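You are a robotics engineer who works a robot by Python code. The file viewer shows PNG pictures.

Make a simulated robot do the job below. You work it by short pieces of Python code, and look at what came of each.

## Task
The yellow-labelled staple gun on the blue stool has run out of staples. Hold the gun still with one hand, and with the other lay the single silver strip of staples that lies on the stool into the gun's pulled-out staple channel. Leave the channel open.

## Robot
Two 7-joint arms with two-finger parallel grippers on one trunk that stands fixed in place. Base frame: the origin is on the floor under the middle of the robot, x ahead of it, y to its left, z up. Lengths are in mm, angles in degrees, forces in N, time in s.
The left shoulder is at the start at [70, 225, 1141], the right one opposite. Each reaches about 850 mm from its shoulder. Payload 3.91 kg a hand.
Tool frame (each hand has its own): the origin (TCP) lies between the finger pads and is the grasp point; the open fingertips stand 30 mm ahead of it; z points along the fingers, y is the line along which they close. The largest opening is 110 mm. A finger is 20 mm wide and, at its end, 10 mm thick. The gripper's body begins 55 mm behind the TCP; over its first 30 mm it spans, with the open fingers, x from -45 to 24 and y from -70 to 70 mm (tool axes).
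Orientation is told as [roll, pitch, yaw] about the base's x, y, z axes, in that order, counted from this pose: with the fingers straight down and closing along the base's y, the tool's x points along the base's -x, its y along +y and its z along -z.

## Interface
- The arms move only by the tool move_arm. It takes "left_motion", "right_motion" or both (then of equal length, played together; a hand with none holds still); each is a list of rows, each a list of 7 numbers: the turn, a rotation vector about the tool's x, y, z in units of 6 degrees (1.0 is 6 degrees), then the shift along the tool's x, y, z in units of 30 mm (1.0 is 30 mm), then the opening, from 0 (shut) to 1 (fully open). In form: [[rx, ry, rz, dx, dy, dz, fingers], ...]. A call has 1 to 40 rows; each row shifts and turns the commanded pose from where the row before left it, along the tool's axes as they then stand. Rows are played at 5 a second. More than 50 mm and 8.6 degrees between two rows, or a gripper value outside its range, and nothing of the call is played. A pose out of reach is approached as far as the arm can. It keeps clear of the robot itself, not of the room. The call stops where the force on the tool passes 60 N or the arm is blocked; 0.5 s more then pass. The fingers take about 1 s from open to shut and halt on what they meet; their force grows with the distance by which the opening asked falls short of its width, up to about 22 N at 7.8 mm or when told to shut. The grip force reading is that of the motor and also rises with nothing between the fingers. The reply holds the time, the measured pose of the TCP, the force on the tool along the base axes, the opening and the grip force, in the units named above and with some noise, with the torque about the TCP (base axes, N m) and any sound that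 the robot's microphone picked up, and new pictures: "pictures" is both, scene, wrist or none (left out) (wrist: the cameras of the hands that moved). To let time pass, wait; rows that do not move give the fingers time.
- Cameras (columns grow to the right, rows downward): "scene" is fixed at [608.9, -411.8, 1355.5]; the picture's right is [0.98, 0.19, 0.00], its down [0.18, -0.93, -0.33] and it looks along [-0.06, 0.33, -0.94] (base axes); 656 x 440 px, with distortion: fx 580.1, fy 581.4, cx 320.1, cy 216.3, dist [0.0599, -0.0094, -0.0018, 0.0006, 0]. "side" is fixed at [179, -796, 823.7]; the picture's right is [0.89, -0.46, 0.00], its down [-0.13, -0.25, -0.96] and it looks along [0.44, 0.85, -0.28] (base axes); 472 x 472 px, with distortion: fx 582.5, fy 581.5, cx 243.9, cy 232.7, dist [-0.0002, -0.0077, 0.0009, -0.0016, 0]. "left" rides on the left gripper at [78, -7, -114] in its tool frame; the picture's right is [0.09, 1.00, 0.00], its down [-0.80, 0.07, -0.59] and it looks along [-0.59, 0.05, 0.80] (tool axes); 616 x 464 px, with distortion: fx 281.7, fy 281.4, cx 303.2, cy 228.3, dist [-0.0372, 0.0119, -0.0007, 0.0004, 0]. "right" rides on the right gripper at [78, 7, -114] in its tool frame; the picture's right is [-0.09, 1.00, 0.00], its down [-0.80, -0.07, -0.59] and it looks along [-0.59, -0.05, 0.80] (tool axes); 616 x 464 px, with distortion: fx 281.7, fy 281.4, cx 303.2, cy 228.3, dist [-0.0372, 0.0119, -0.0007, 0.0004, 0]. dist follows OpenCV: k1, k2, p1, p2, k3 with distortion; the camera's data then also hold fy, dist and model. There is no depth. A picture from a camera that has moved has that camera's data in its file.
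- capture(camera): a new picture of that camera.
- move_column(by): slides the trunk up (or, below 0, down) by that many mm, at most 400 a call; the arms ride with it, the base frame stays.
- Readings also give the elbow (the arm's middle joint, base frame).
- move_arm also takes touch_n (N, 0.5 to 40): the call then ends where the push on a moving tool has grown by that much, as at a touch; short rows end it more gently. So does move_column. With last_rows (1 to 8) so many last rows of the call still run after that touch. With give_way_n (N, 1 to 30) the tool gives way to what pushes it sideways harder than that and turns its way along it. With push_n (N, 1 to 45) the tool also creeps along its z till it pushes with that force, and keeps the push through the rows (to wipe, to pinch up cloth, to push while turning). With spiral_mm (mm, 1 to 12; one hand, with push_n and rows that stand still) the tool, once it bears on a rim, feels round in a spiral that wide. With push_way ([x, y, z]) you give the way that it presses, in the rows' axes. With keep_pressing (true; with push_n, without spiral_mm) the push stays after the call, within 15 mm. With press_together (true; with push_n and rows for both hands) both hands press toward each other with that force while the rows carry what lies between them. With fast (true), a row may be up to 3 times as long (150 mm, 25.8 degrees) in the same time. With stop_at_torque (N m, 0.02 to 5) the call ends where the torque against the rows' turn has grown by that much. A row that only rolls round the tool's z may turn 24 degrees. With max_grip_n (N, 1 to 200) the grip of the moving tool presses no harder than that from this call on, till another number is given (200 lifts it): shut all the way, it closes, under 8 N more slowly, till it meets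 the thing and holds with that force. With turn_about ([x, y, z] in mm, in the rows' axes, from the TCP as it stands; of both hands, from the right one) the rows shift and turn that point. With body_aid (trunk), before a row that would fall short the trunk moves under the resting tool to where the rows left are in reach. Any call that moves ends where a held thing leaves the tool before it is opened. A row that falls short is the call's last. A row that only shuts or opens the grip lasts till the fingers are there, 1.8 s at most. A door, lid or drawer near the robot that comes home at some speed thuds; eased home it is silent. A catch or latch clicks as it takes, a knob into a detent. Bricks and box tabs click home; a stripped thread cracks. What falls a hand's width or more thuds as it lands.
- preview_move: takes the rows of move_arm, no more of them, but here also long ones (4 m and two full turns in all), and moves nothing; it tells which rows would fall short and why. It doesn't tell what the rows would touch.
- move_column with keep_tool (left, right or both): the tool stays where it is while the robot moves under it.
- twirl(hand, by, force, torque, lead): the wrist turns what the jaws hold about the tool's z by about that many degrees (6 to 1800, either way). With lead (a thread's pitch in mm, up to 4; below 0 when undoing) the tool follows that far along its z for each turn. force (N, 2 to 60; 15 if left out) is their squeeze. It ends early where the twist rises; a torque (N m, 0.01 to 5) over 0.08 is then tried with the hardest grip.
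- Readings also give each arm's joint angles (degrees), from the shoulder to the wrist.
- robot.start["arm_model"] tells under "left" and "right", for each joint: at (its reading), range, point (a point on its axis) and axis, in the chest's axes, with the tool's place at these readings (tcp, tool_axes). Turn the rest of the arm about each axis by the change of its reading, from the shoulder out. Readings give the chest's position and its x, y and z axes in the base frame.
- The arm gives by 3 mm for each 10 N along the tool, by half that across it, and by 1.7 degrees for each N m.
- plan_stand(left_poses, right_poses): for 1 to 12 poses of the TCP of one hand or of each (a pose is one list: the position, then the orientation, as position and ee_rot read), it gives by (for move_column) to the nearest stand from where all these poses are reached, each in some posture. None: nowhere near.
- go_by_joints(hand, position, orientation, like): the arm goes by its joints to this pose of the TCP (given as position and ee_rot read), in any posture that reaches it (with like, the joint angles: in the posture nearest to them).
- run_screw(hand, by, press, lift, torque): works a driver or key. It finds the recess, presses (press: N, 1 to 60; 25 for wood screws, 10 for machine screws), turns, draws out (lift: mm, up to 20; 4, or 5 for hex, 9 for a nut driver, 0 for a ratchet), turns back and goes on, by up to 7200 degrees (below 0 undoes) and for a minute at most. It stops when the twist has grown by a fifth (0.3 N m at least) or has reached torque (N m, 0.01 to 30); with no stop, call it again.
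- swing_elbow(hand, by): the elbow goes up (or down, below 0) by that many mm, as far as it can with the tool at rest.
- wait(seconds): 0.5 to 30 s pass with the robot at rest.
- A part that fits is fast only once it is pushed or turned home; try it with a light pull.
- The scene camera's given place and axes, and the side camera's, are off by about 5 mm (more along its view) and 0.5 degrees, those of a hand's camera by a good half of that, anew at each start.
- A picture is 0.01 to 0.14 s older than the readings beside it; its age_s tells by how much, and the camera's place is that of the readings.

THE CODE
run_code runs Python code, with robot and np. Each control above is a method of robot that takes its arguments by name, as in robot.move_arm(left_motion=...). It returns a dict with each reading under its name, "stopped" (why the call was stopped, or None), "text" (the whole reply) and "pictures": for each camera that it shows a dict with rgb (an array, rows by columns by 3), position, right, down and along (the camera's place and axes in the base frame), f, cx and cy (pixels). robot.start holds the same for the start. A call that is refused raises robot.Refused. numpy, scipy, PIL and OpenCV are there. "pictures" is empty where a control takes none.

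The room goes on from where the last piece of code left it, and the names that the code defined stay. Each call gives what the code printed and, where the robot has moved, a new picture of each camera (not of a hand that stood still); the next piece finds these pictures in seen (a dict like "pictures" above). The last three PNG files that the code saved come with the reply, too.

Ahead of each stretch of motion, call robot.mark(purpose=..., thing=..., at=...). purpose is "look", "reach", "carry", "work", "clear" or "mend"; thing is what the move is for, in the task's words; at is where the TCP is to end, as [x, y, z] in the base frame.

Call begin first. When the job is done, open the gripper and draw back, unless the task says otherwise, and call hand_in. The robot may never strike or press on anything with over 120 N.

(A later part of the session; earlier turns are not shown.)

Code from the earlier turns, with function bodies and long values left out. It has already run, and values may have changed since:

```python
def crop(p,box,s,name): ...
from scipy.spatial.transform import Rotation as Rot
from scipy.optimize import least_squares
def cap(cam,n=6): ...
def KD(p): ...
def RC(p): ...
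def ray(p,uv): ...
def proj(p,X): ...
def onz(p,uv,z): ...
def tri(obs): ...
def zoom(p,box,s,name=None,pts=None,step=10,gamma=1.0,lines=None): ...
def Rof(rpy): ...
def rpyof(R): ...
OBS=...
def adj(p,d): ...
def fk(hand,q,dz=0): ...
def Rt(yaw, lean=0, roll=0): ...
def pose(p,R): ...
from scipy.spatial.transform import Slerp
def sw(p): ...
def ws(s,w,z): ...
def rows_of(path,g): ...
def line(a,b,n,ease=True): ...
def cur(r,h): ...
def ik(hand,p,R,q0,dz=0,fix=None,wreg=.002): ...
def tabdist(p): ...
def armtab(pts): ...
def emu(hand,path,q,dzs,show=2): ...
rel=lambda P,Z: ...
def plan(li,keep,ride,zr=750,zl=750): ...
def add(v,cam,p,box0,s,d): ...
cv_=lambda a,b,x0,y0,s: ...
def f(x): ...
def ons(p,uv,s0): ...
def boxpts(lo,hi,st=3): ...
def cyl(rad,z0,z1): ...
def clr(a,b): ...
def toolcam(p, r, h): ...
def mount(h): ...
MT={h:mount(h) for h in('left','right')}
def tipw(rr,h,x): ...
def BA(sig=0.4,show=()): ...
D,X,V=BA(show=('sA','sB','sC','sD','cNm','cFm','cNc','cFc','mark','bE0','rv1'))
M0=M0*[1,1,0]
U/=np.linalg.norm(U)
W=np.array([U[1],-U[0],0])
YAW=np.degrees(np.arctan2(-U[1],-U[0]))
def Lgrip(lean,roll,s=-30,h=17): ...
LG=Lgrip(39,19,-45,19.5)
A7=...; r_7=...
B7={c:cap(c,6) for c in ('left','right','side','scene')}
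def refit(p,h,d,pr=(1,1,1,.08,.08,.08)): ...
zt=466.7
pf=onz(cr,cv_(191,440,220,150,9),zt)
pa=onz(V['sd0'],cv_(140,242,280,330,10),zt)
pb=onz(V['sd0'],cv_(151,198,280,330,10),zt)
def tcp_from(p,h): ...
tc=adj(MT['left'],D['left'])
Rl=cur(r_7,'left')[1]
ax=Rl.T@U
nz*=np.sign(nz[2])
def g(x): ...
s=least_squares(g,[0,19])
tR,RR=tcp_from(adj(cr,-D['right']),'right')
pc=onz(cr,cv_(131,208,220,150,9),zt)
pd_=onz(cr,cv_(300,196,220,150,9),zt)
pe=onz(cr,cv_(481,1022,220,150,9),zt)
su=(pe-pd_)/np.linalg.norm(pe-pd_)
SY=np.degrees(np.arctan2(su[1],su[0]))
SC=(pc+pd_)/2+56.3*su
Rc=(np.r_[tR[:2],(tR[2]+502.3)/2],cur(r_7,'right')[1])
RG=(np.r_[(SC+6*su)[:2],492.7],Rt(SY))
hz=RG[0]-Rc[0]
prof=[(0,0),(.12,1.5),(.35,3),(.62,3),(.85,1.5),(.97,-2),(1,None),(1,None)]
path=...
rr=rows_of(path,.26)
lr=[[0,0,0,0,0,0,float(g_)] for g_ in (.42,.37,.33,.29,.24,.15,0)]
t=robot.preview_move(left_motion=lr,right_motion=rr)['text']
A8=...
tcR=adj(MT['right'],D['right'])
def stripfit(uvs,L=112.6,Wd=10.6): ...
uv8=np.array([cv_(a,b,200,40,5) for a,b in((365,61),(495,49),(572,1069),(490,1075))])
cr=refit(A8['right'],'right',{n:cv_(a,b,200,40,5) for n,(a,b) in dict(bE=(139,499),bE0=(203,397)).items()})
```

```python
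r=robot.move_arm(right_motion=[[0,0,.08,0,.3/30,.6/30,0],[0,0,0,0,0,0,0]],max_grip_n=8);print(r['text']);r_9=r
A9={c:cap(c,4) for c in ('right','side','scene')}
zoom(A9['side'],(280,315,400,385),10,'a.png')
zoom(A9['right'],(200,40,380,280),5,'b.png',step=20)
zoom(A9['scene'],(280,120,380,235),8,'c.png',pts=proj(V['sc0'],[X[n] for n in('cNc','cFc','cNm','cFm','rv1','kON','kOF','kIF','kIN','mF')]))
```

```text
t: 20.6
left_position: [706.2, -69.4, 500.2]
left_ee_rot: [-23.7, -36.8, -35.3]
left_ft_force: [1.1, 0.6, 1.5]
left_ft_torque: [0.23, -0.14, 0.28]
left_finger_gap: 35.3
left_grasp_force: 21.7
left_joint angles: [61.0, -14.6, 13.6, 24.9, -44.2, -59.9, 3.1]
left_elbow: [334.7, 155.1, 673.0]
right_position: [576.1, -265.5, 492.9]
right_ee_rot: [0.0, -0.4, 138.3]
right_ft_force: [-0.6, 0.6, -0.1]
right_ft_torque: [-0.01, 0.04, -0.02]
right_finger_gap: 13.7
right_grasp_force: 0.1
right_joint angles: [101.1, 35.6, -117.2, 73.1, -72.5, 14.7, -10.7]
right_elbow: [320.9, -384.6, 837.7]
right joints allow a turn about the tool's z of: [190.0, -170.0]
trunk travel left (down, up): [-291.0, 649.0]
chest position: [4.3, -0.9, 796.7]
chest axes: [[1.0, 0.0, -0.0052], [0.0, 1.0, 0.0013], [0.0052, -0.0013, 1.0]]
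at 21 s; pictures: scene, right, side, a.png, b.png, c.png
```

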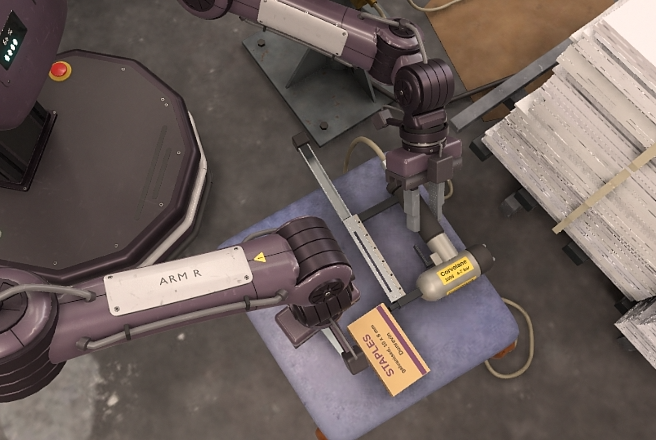

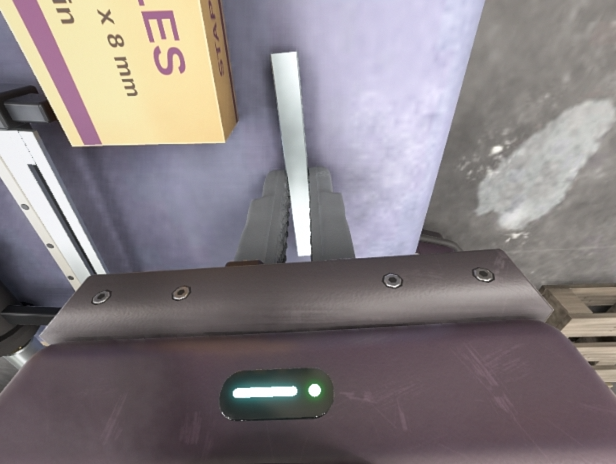

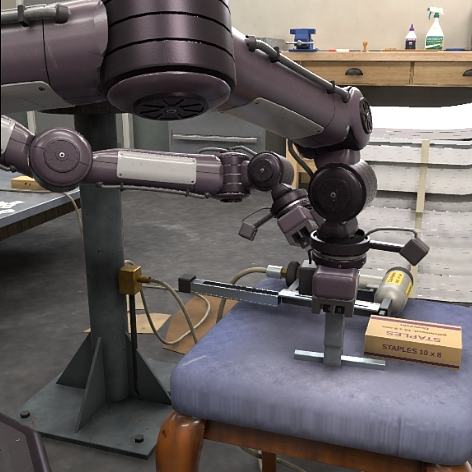

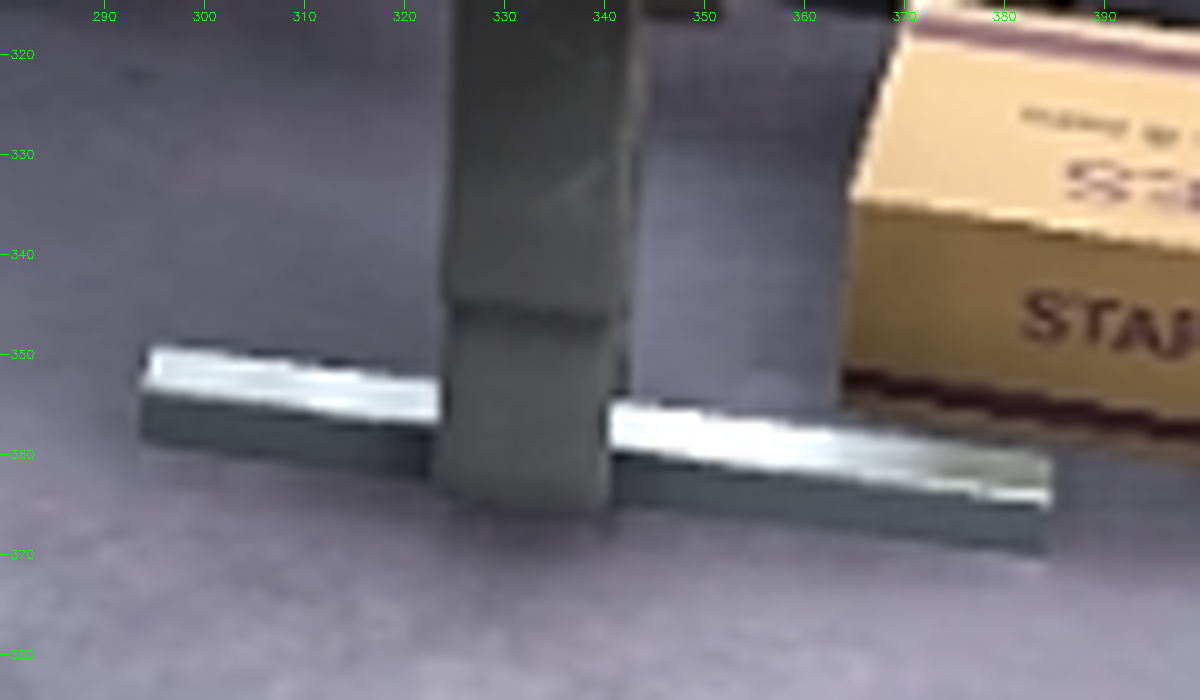

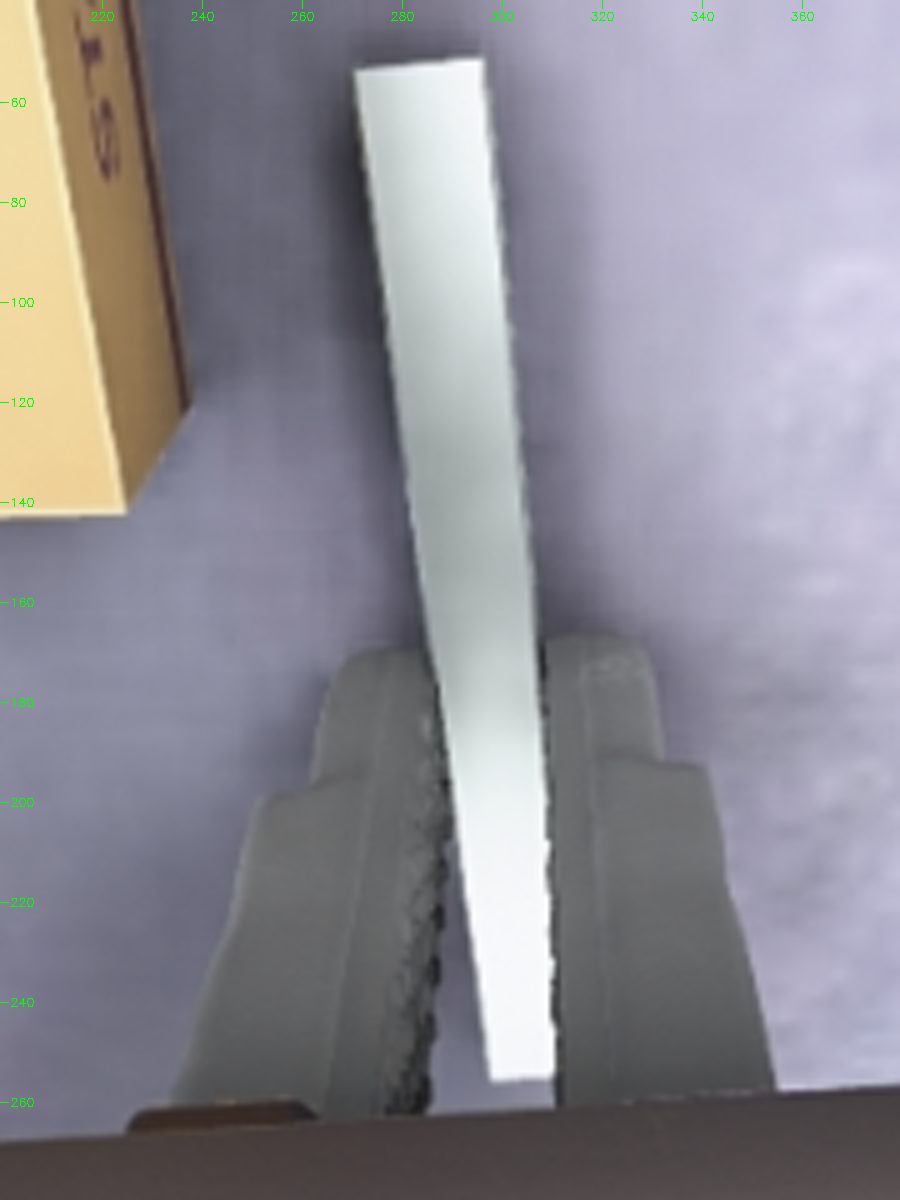

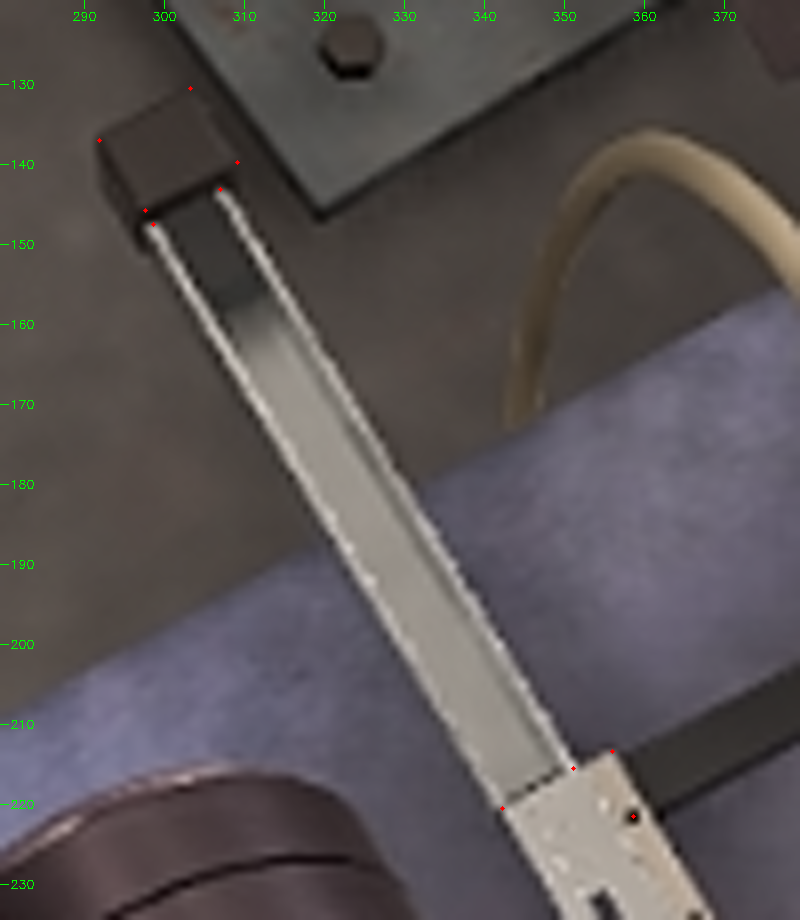

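```python
r=robot.wait(seconds=0.7);print(r['text']);r_10=r
A10={c:cap(c,4) for c in ('right','side')}
zoom(A10['side'],(280,315,400,385),10,'a.png')
zoom(A10['right'],(200,40,380,280),5,'b.png',step=20)
```

```text
t: 21.4
left_position: [706.1, -69.3, 500.2]
left_ee_rot: [-23.7, -36.8, -35.3]
left_ft_force: [0.9, 0.5, 1.1]
left_mean force: [0.34, 0.19, 1.92]
left_ft_torque: [0.22, -0.13, 0.25]
left_finger_gap: 35.3
left_grasp_force: 21.5
left_joint angles: [61.0, -14.6, 13.6, 24.9, -44.3, -59.9, 3.1]
left_elbow: [334.7, 155.1, 673.0]
right_position: [576.2, -265.9, 493.5]
right_ee_rot: [-0.1, -0.1, 138.5]
right_ft_force: [-0.1, -0.4, 0.2]
right_mean force: [-0.01, -0.04, 0.46]
right_ft_torque: [-0.04, 0.02, -0.01]
right_finger_gap: 10.6
right_grasp_force: 9.6
right_joint angles: [101.1, 35.6, -117.1, 73.4, -72.4, 14.3, -10.5]
right_elbow: [320.9, -384.6, 837.7]
trunk travel left (down, up): [-291.0, 649.0]
chest position: [4.3, -0.9, 796.7]
chest axes: [[1.0, 0.0, -0.0051], [0.0, 1.0, 0.0012], [0.0051, -0.0012, 1.0]]
at 21 s; pictures: scene, side, a.png, b.png
```

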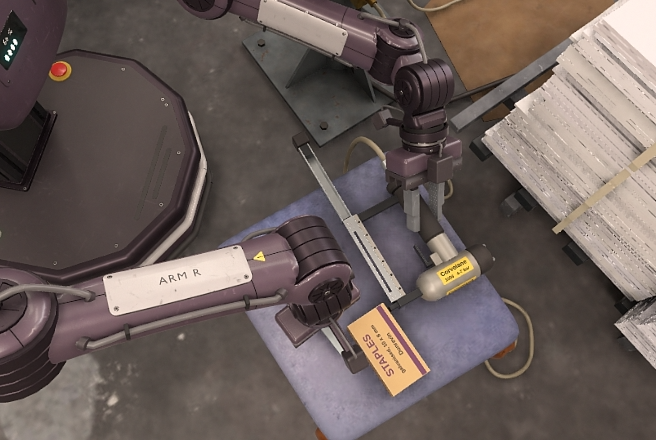

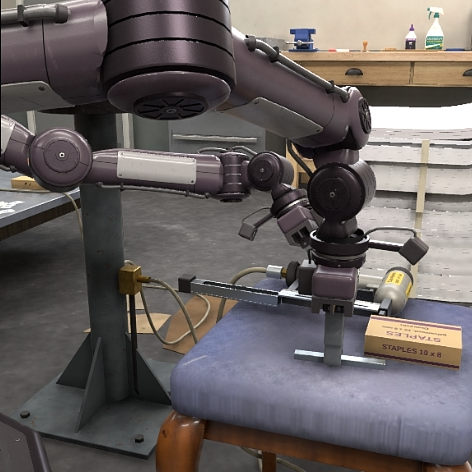

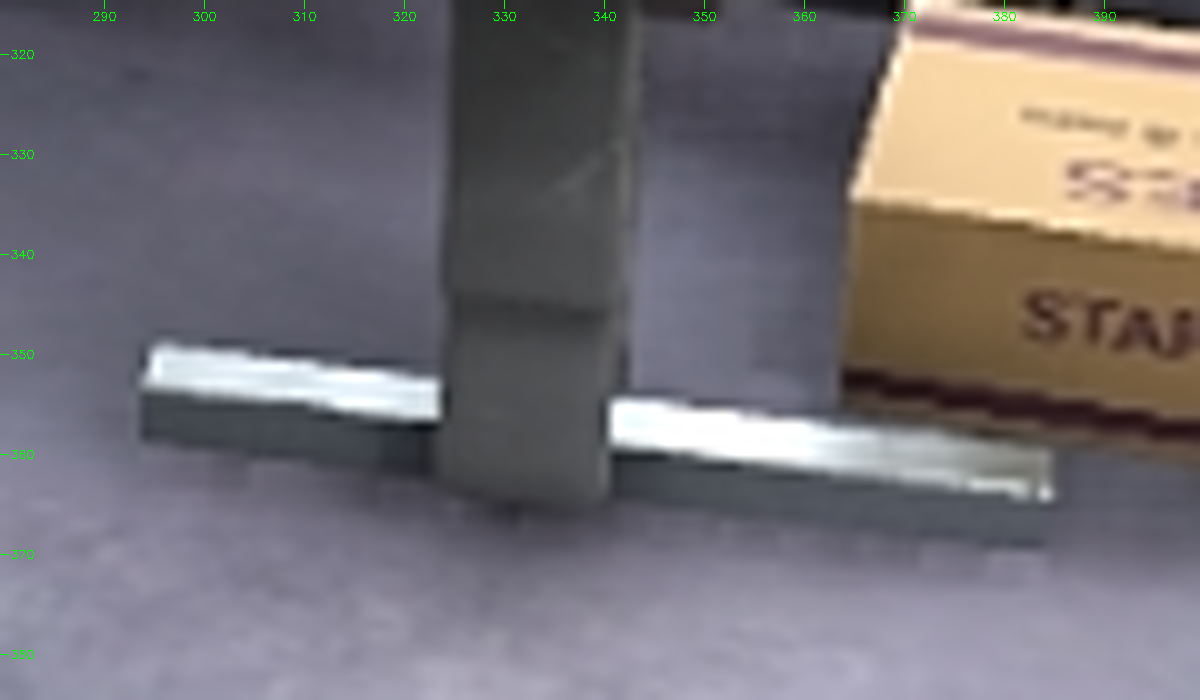

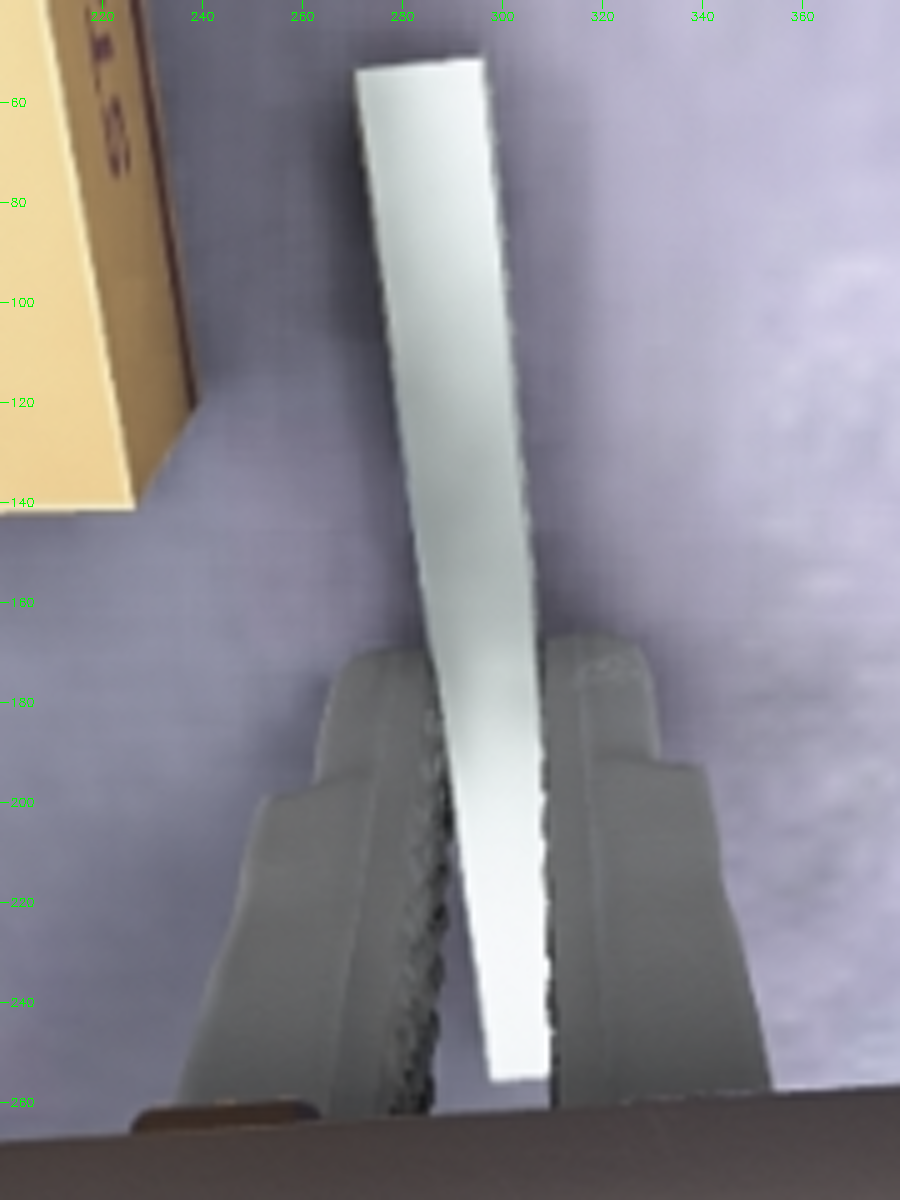

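```python
Rc=(np.array([576.2,-265.7,493.3]),Rof([0,-0.1,138.5]))
RH=(ws(69.5,0,532),Rt(YAW+180))
ctrl=np.array([Rc[0],Rc[0]+[0,0,45],Rc[0]+12*su+[0,0,62],RH[0]-45*W-45*U+[0,0,22],RH[0]+[0,0,8],RH[0]])
from math import comb
def bez(c,t): n=len(c)-1;return sum(comb(n,i)*t**i*(1-t)**(n-i)*c[i] for i in range(n+1))
ts=np.linspace(0,1,17);ts=.6*ts+.4*(3*ts**2-2*ts**3);sl=Slerp([0,1],Rot.from_matrix([Rc[1],RH[1]]))
path=[(bez(ctrl,t),sl(np.clip((t-.15)/.75,0,1)).as_matrix()) for t in ts]
bd=X['bH']-X['bE'];bd/=np.linalg.norm(bd);bn=np.array([bd[1],-bd[0],0])
for p,R in path:
    e=p+R@[63.5,-5.3,34];print(p.round(),sw(p).round(),'strip end to box side',((e-X['bE'])@bn).round(),'z',e[2].round(),'hands',round(clr(LG,(p,R)),1))
rr=rows_of(path,0);t=robot.preview_move(right_motion=rr)['text'];print(t)
```

```text
[ 576. -266.  493.] [-113. -114.  493.] strip end to box side 19.0 z 459.0 hands inf
[ 576. -265.  502.] [-113. -114.  502.] strip end to box side 19.0 z 468.0 hands inf
[ 575. -264.  512.] [-111. -114.  512.] strip end to box side 18.0 z 478.0 hands inf
[ 574. -261.  521.] [-108. -113.  521.] strip end to box side 17.0 z 487.0 hands inf
[ 572. -253.  529.] [-101. -110.  529.] strip end to box side 14.0 z 495.0 hands inf
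[ 569. -241.  536.] [ -90. -104.  536.] strip end to box side 9.0 z 502.0 hands inf
[ 565. -224.  542.] [-74. -96. 542.] strip end to box side 0.0 z 508.0 hands inf
[ 561. -202.  545.] [-54. -85. 545.] strip end to box side -11.0 z 511.0 hands inf
[ 557. -176.  547.] [-32. -72. 547.] strip end to box side -25.0 z 513.0 hands inf
[ 553. -149.  547.] [ -9. -57. 547.] strip end to box side -40.0 z 513.0 hands inf
[ 550. -123.  546.] [ 13. -43. 546.] strip end to box side -55.0 z 512.0 hands inf
[548. -99. 544.] [ 32. -29. 544.] strip end to box side -69.0 z 510.0 hands 47.9
[547. -80. 542.] [ 48. -18. 542.] strip end to box side -81.0 z 508.0 hands 36.6
[547. -66. 539.] [ 59.  -9. 539.] strip end to box side -89.0 z 505.0 hands 27.9
[547. -58. 536.] [ 65.  -4. 536.] strip end to box side -95.0 z 502.0 hands 22.0
[547. -53. 534.] [ 69.  -1. 534.] strip end to box side -98.0 z 500.0 hands 19.0
[547. -52. 532.] [ 69.   0. 532.] strip end to box side -99.0 z 498.0 hands 18.1
every row is in reach
at 21 s; pictures: scene, side
```

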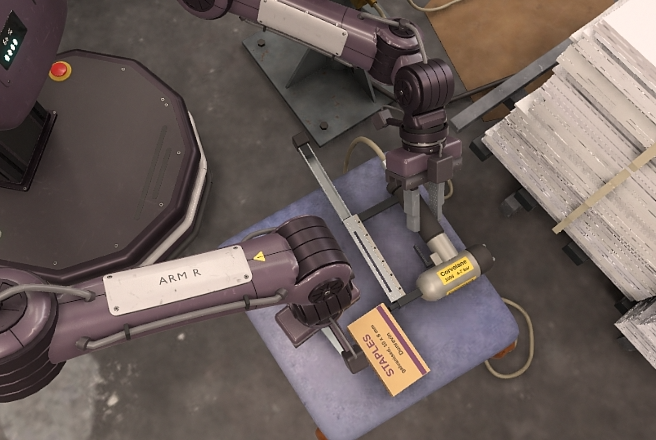

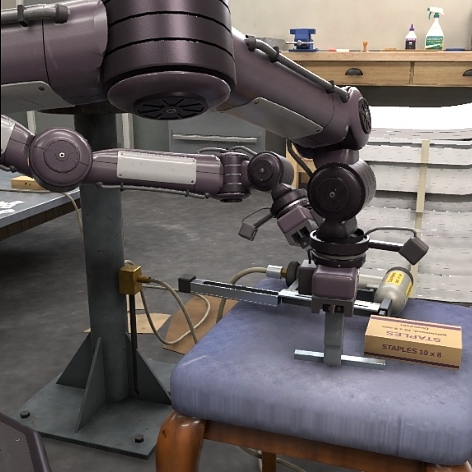

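```python
robot.mark(purpose='carry',thing='strip of staples',at=[float(x) for x in ws(69.5,0,520)])
r=robot.move_arm(right_motion=rr);print(RH[0],rpyof(RH[1]),r['text']);r_11=r
A11={c:cap(c,6) for c in ('right','side','scene','left')}
zoom(A11['side'],(170,250,300,318),10,'a.png')
zoom(A11['right'],(220,0,370,280),5,'b.png',step=20)
zoom(A11['side'],(170,100,360,320),5,'c.png',step=20,gamma=.7)
```

```text
[546.85 -52.24 532.  ] [  0.     0.   129.87] t: 25.1
left_position: [706.1, -69.2, 500.1]
left_ee_rot: [-23.7, -37.1, -35.5]
left_ft_force: [-0.7, -0.1, 0.7]
left_ft_torque: [0.12, -0.34, 0.15]
left_finger_gap: 35.3
left_grasp_force: 21.7
left_joint angles: [60.9, -14.6, 13.4, 25.0, -44.3, -59.6, 2.9]
left_elbow: [334.7, 155.1, 673.0]
right_position: [547.9, -51.0, 531.6]
right_ee_rot: [-0.2, 0.0, 129.9]
right_ft_force: [0.2, 0.0, -0.3]
right_ft_torque: [0.01, -0.01, 0.02]
right_finger_gap: 10.6
right_grasp_force: 9.0
right_joint angles: [106.7, 11.0, -116.4, 76.7, -70.9, 20.8, 25.6]
right_elbow: [358.5, -263.1, 877.0]
right joints allow a turn about the tool's z of: [150.0, -220.0]
trunk travel left (down, up): [-291.0, 649.0]
chest position: [4.3, -0.4, 796.2]
chest axes: [[1.0, 0.0, -0.0051], [0.0, 1.0, 0.0004], [0.0051, -0.0004, 1.0]]
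at 25 s; pictures: scene, right, side, a.png, b.png, c.png
```

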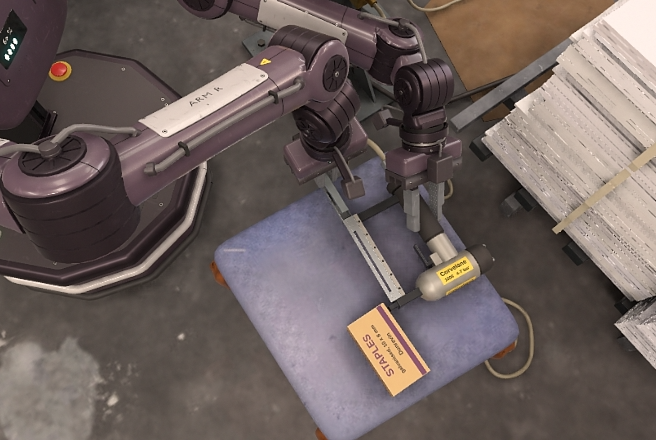

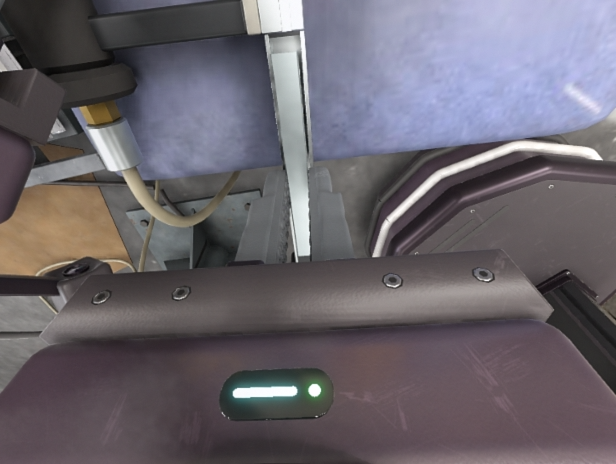

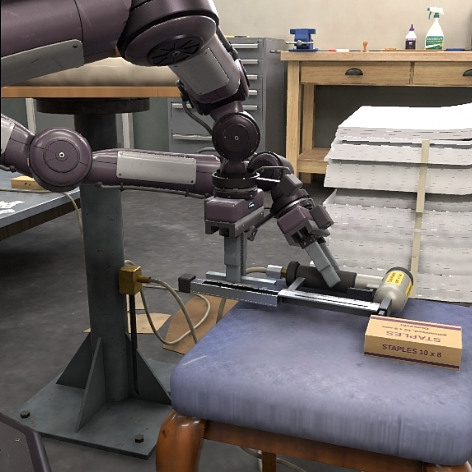

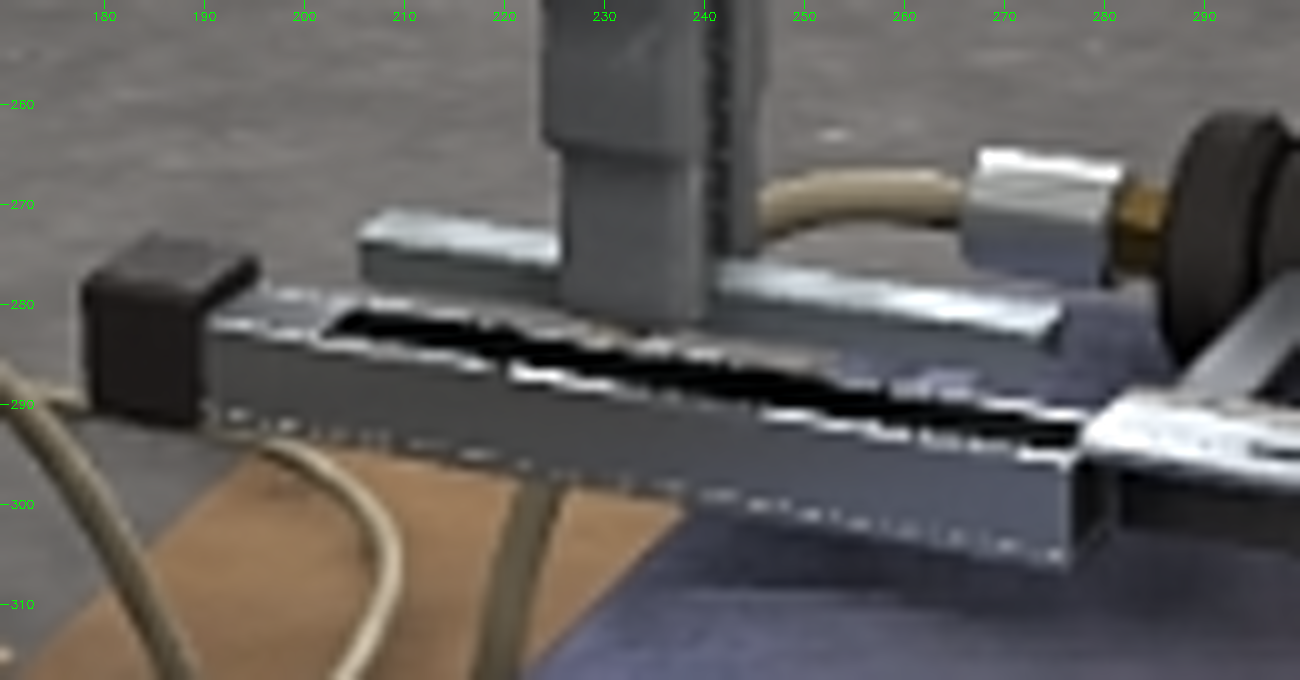

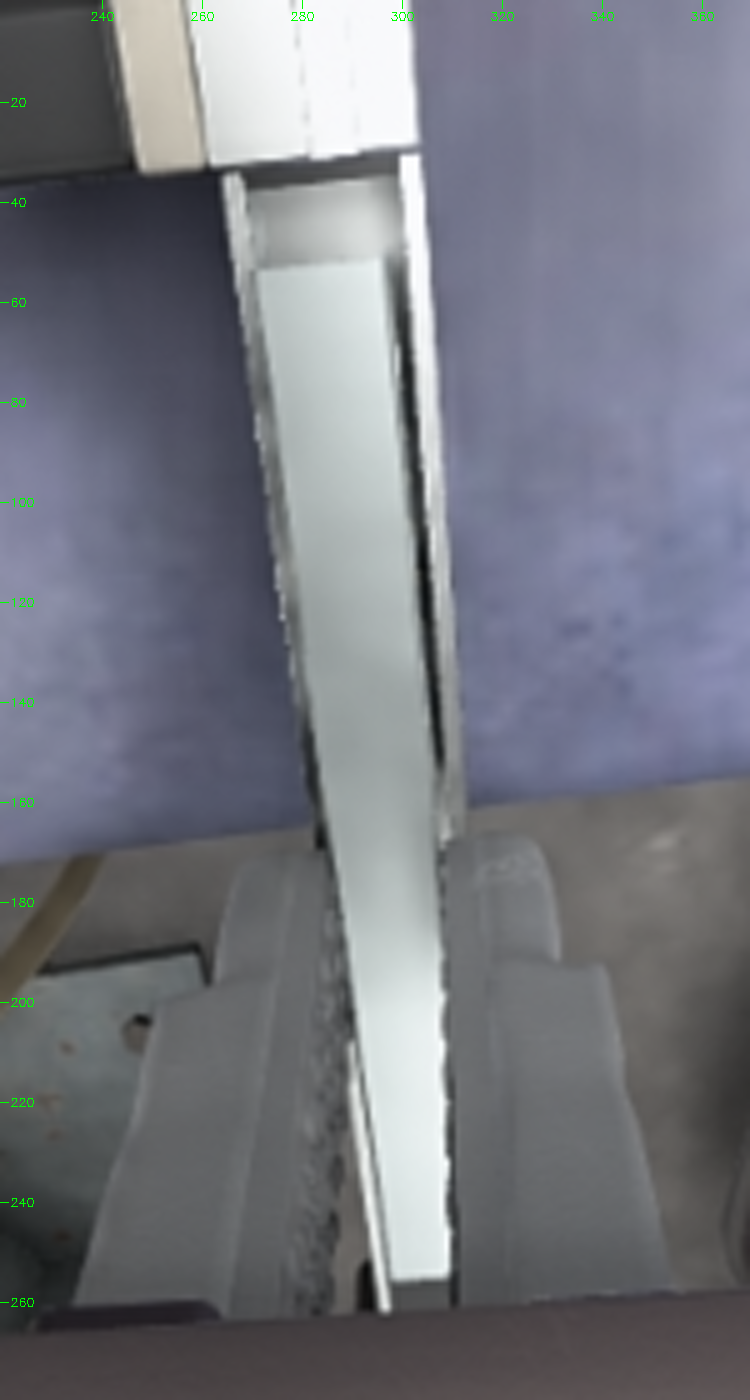

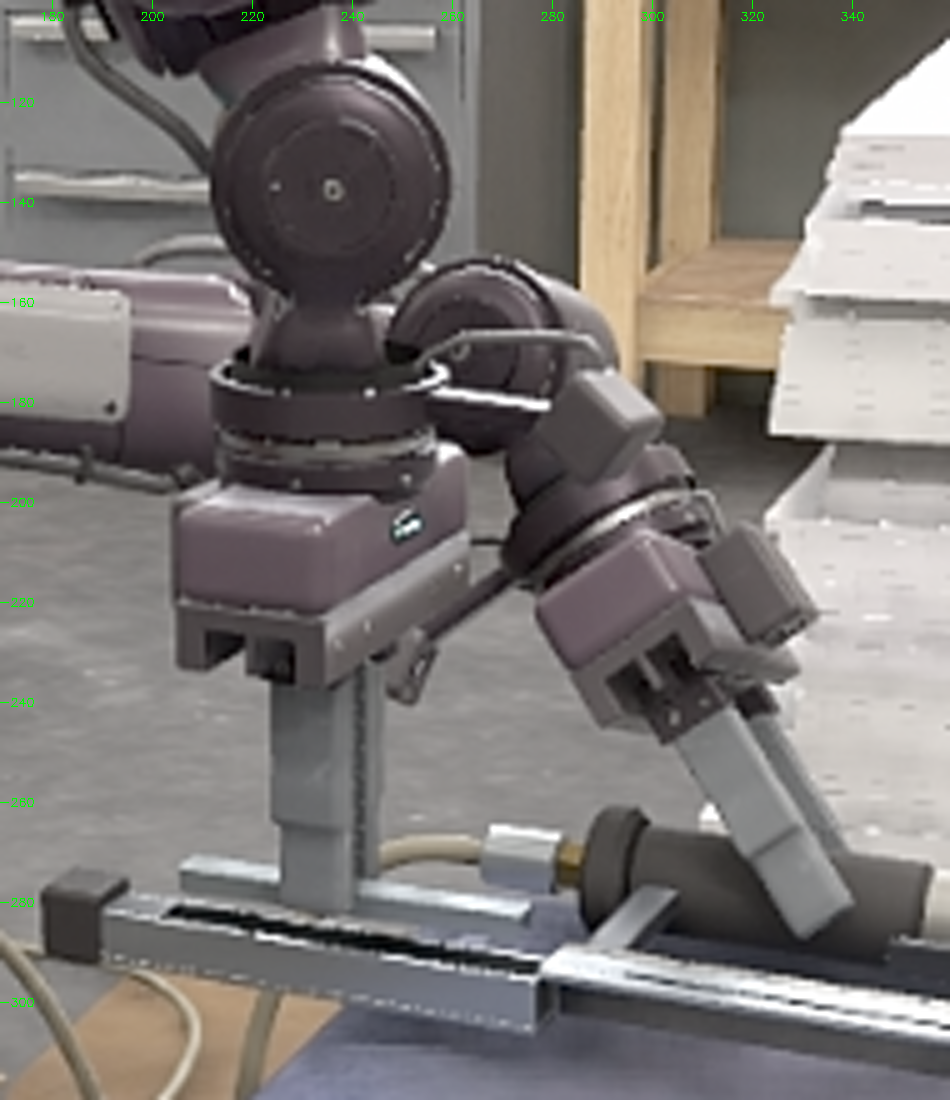

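```python
c5=lambda a,b:cv_(a,b,220,0,5)
for zr in (42,43.5):
    print('rim z',zr)
    for n,ab in dict(Fm=(232,175),Nm=(410,155),Fm_out=(222,175),Nm_out=(421,155),F_out2=(279,590),N_out2=(451,590),N_out3=(467,800),N3=(452,800),F3=(353,1060),F4=(386,1308),F5=(370,1190)).items():
        print('  ',n,onz(tcR,c5(*ab),zr))
for n,ab in dict(C=(256,270),D=(383,258),B=(392,1281),Bside=(358,1040),Dside=(420,620)).items(): print(n,onz(tcR,c5(*ab),26))
def onw(p,uv,w0):
    o,d=ray(p,uv);t=(w0-(o-M0)@W)/(d@W);return sw(o+t*d)
c10=lambda a,b:cv_(a,b,170,250,10)
for n,(ab,w0) in dict(stripA=((359,241),-5.3),stripD=((1044,335),-5.3),stripA0=((359,281),-5.3),stripD0=((1044,375),-5.3),chanEnd=((1072,460),-9),pusher=((322,337),-7),pusherF=((357,310),7),rimcap=((208,326),-9),tip=((630,325),-12)).items(): print(n,onw(V['sd0'],c10(*ab),w0))
```

```text
rim z 42
   Fm [69.91 -7.93 42.  ]
   Nm [69.93  8.05 42.  ]
   Fm_out [70.   -8.82 42.  ]
   Nm_out [69.84  9.03 42.  ]
   F_out2 [33.62 -9.02 42.  ]
   N_out2 [31.98  8.81 42.  ]
   N_out3 [ 8.66  8.86 42.  ]
   N3 [ 8.82  7.16 42.  ]
   F3 [-25.36  -8.19  42.  ]
   F4 [-69.29  -8.49  42.  ]
   F5 [-46.88  -8.37  42.  ]
rim z 43.5
   Fm [69.87 -8.1  43.5 ]
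   Nm [69.89  8.05 43.5 ]
   Fm_out [69.96 -9.   43.5 ]
   Nm_out [69.8   9.03 43.5 ]
   F_out2 [33.22 -9.19 43.5 ]
   N_out2 [31.57  8.81 43.5 ]
   N_out3 [ 8.02  8.86 43.5 ]
   N3 [ 8.17  7.14 43.5 ]
   F3 [-26.34  -8.36  43.5 ]
   F4 [-70.7   -8.66  43.5 ]
   F5 [-48.08  -8.54  43.5 ]
C [63.59 -5.25 26.  ]
D [63.48  5.28 26.  ]
B [-49.46  -5.37  26.  ]
Bside [-12.23  -5.49  26.  ]
Dside [33.9   5.71 26.  ]
stripA [118.42  -5.3  505.07]
stripD [  5.97  -5.3  506.76]
stripA0 [118.55  -5.3  498.45]
stripD0 [  5.87  -5.3  500.45]
chanEnd [ -0.04  -9.   489.32]
pusher [124.31  -7.   488.89]
pusherF [125.26   7.   488.21]
rimcap [143.21  -9.   488.56]
tip [ 69.68 -12.   501.03]
at 25 s; pictures: none, as the robot has not moved
```

```python
st=np.array([4,3.2,2.3,1.5,1.]);fr=st/st.sum()
r=robot.move_arm(right_motion=[[0,0,float(.2/6*k),0,float(-.2/30*k),float(d/30),0] for d,k in zip(st,fr)],touch_n=3);print(r['text']);r_12=r
A12={c:cap(c,6) for c in ('right','side','scene')}
zoom(A12['side'],(170,250,300,318),10,'a.png')
zoom(A12['right'],(220,0,370,280),5,'b.png',step=20)
```

```text
t: 26.4
left_position: [706.1, -69.2, 500.1]
left_ee_rot: [-23.7, -37.0, -35.5]
left_ft_force: [0.5, -0.2, 0.7]
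left_ft_torque: [0.27, -0.26, 0.2]
left_finger_gap: 35.3
left_grasp_force: 21.8
left_joint angles: [61.0, -14.5, 13.5, 24.8, -44.2, -59.6, 2.8]
left_elbow: [334.7, 155.1, 673.0]
right_position: [545.6, -52.4, 520.7]
right_ee_rot: [-0.2, 0.0, 129.4]
right_ft_force: [0.1, 0.2, 0.9]
right_ft_torque: [0.01, -0.02, 0.01]
right_finger_gap: 10.6
right_grasp_force: 9.2
right_joint angles: [105.3, 10.7, -116.7, 76.0, -70.1, 19.9, 25.9]
right_elbow: [359.7, -263.9, 868.7]
right joints allow a turn about the tool's z of: [150.0, -220.0]
trunk travel left (down, up): [-291.0, 649.0]
chest position: [4.3, -0.3, 796.3]
chest axes: [[1.0, 0.0, -0.0051], [0.0, 1.0, 0.0003], [0.0051, -0.0003, 1.0]]
at 26 s; pictures: scene, right, side, a.png, b.png
```

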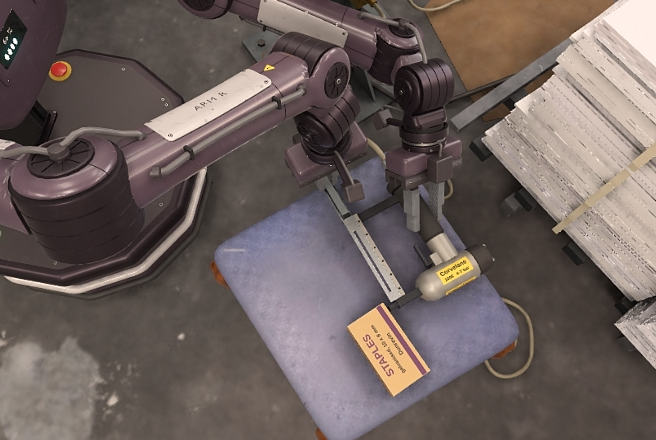

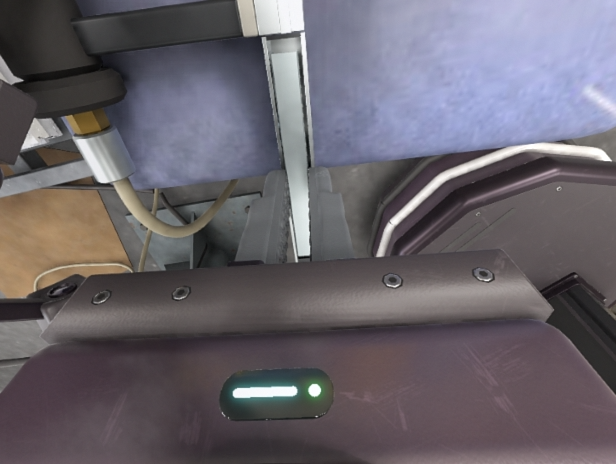

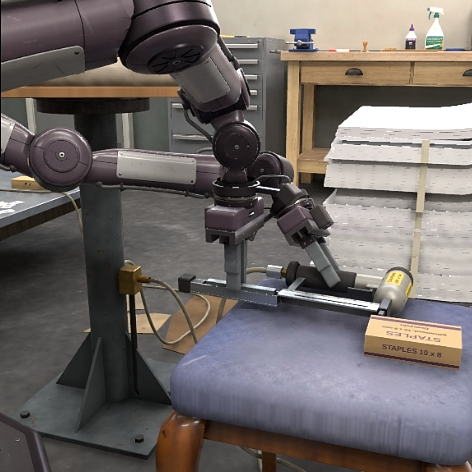

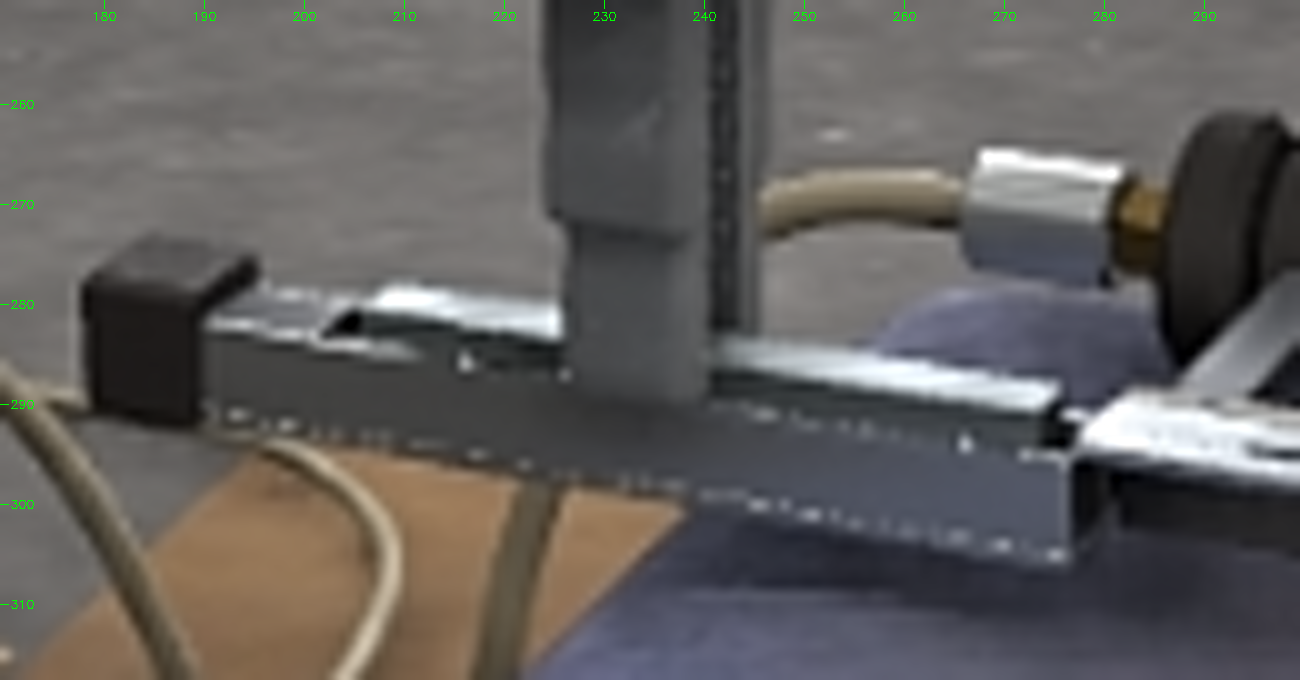

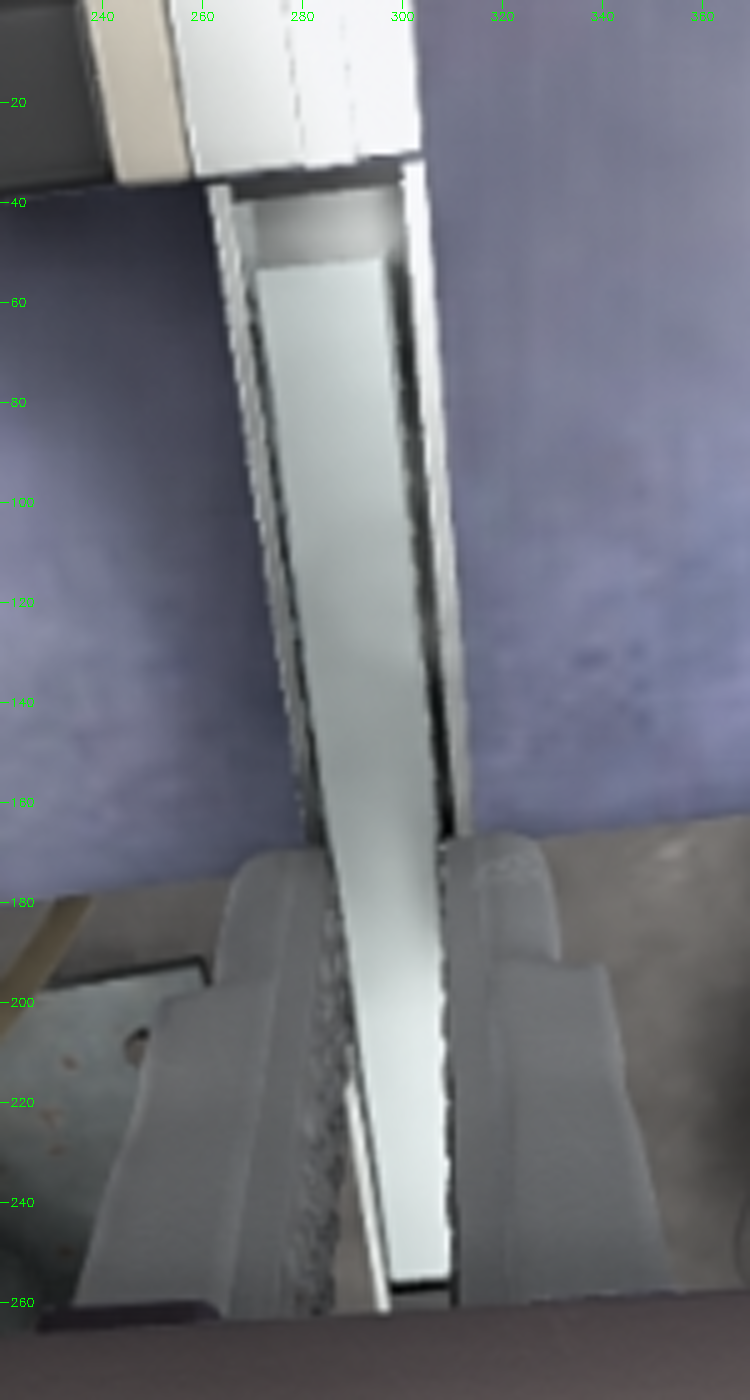

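```python
robot.mark(purpose='clear',thing='strip of staples',at=[float(x) for x in r_12['right_position']])
r=robot.move_arm(right_motion=[[0,0,0,0,0,0,.2],[0,0,0,0,0,0,.2]]);print(r['text']);r_13=r
A13={c:cap(c,6) for c in ('right','side','scene')}
zoom(A13['side'],(170,250,300,318),10,'a.png')
zoom(A13['right'],(220,0,370,280),5,'b.png',step=20)
```

```text
t: 27.4
left_position: [706.1, -69.2, 500.1]
left_ee_rot: [-23.8, -37.0, -35.4]
left_ft_force: [-0.1, -1.3, 0.5]
left_mean force: [-0.03, -0.57, 0.54]
left_ft_torque: [0.2, -0.19, 0.2]
left_finger_gap: 35.3
left_grasp_force: 21.3
left_joint angles: [61.0, -14.5, 13.6, 24.7, -44.3, -59.7, 2.8]
left_elbow: [335.4, 153.1, 671.7]
right_position: [545.3, -51.4, 518.1]
right_ee_rot: [-0.2, -0.1, 129.4]
right_ft_force: [-0.8, 0.1, 0.8]
right_mean force: [0.25, 0.29, 1.35]
right_ft_torque: [0.0, -0.02, 0.0]
right_finger_gap: 21.9
right_grasp_force: 0.2
right_joint angles: [105.2, 10.7, -116.8, 76.0, -70.0, 19.9, 25.9]
right_elbow: [358.2, -261.9, 865.9]
right joints allow a turn about the tool's z of: [150.0, -220.0]
trunk travel left (down, up): [-291.0, 649.0]
chest position: [4.4, -0.4, 796.2]
chest axes: [[1.0, -0.0001, -0.0053], [0.0001, 1.0, 0.0003], [0.0053, -0.0003, 1.0]]
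at 27 s; pictures: scene, right, side, a.png, b.png
```

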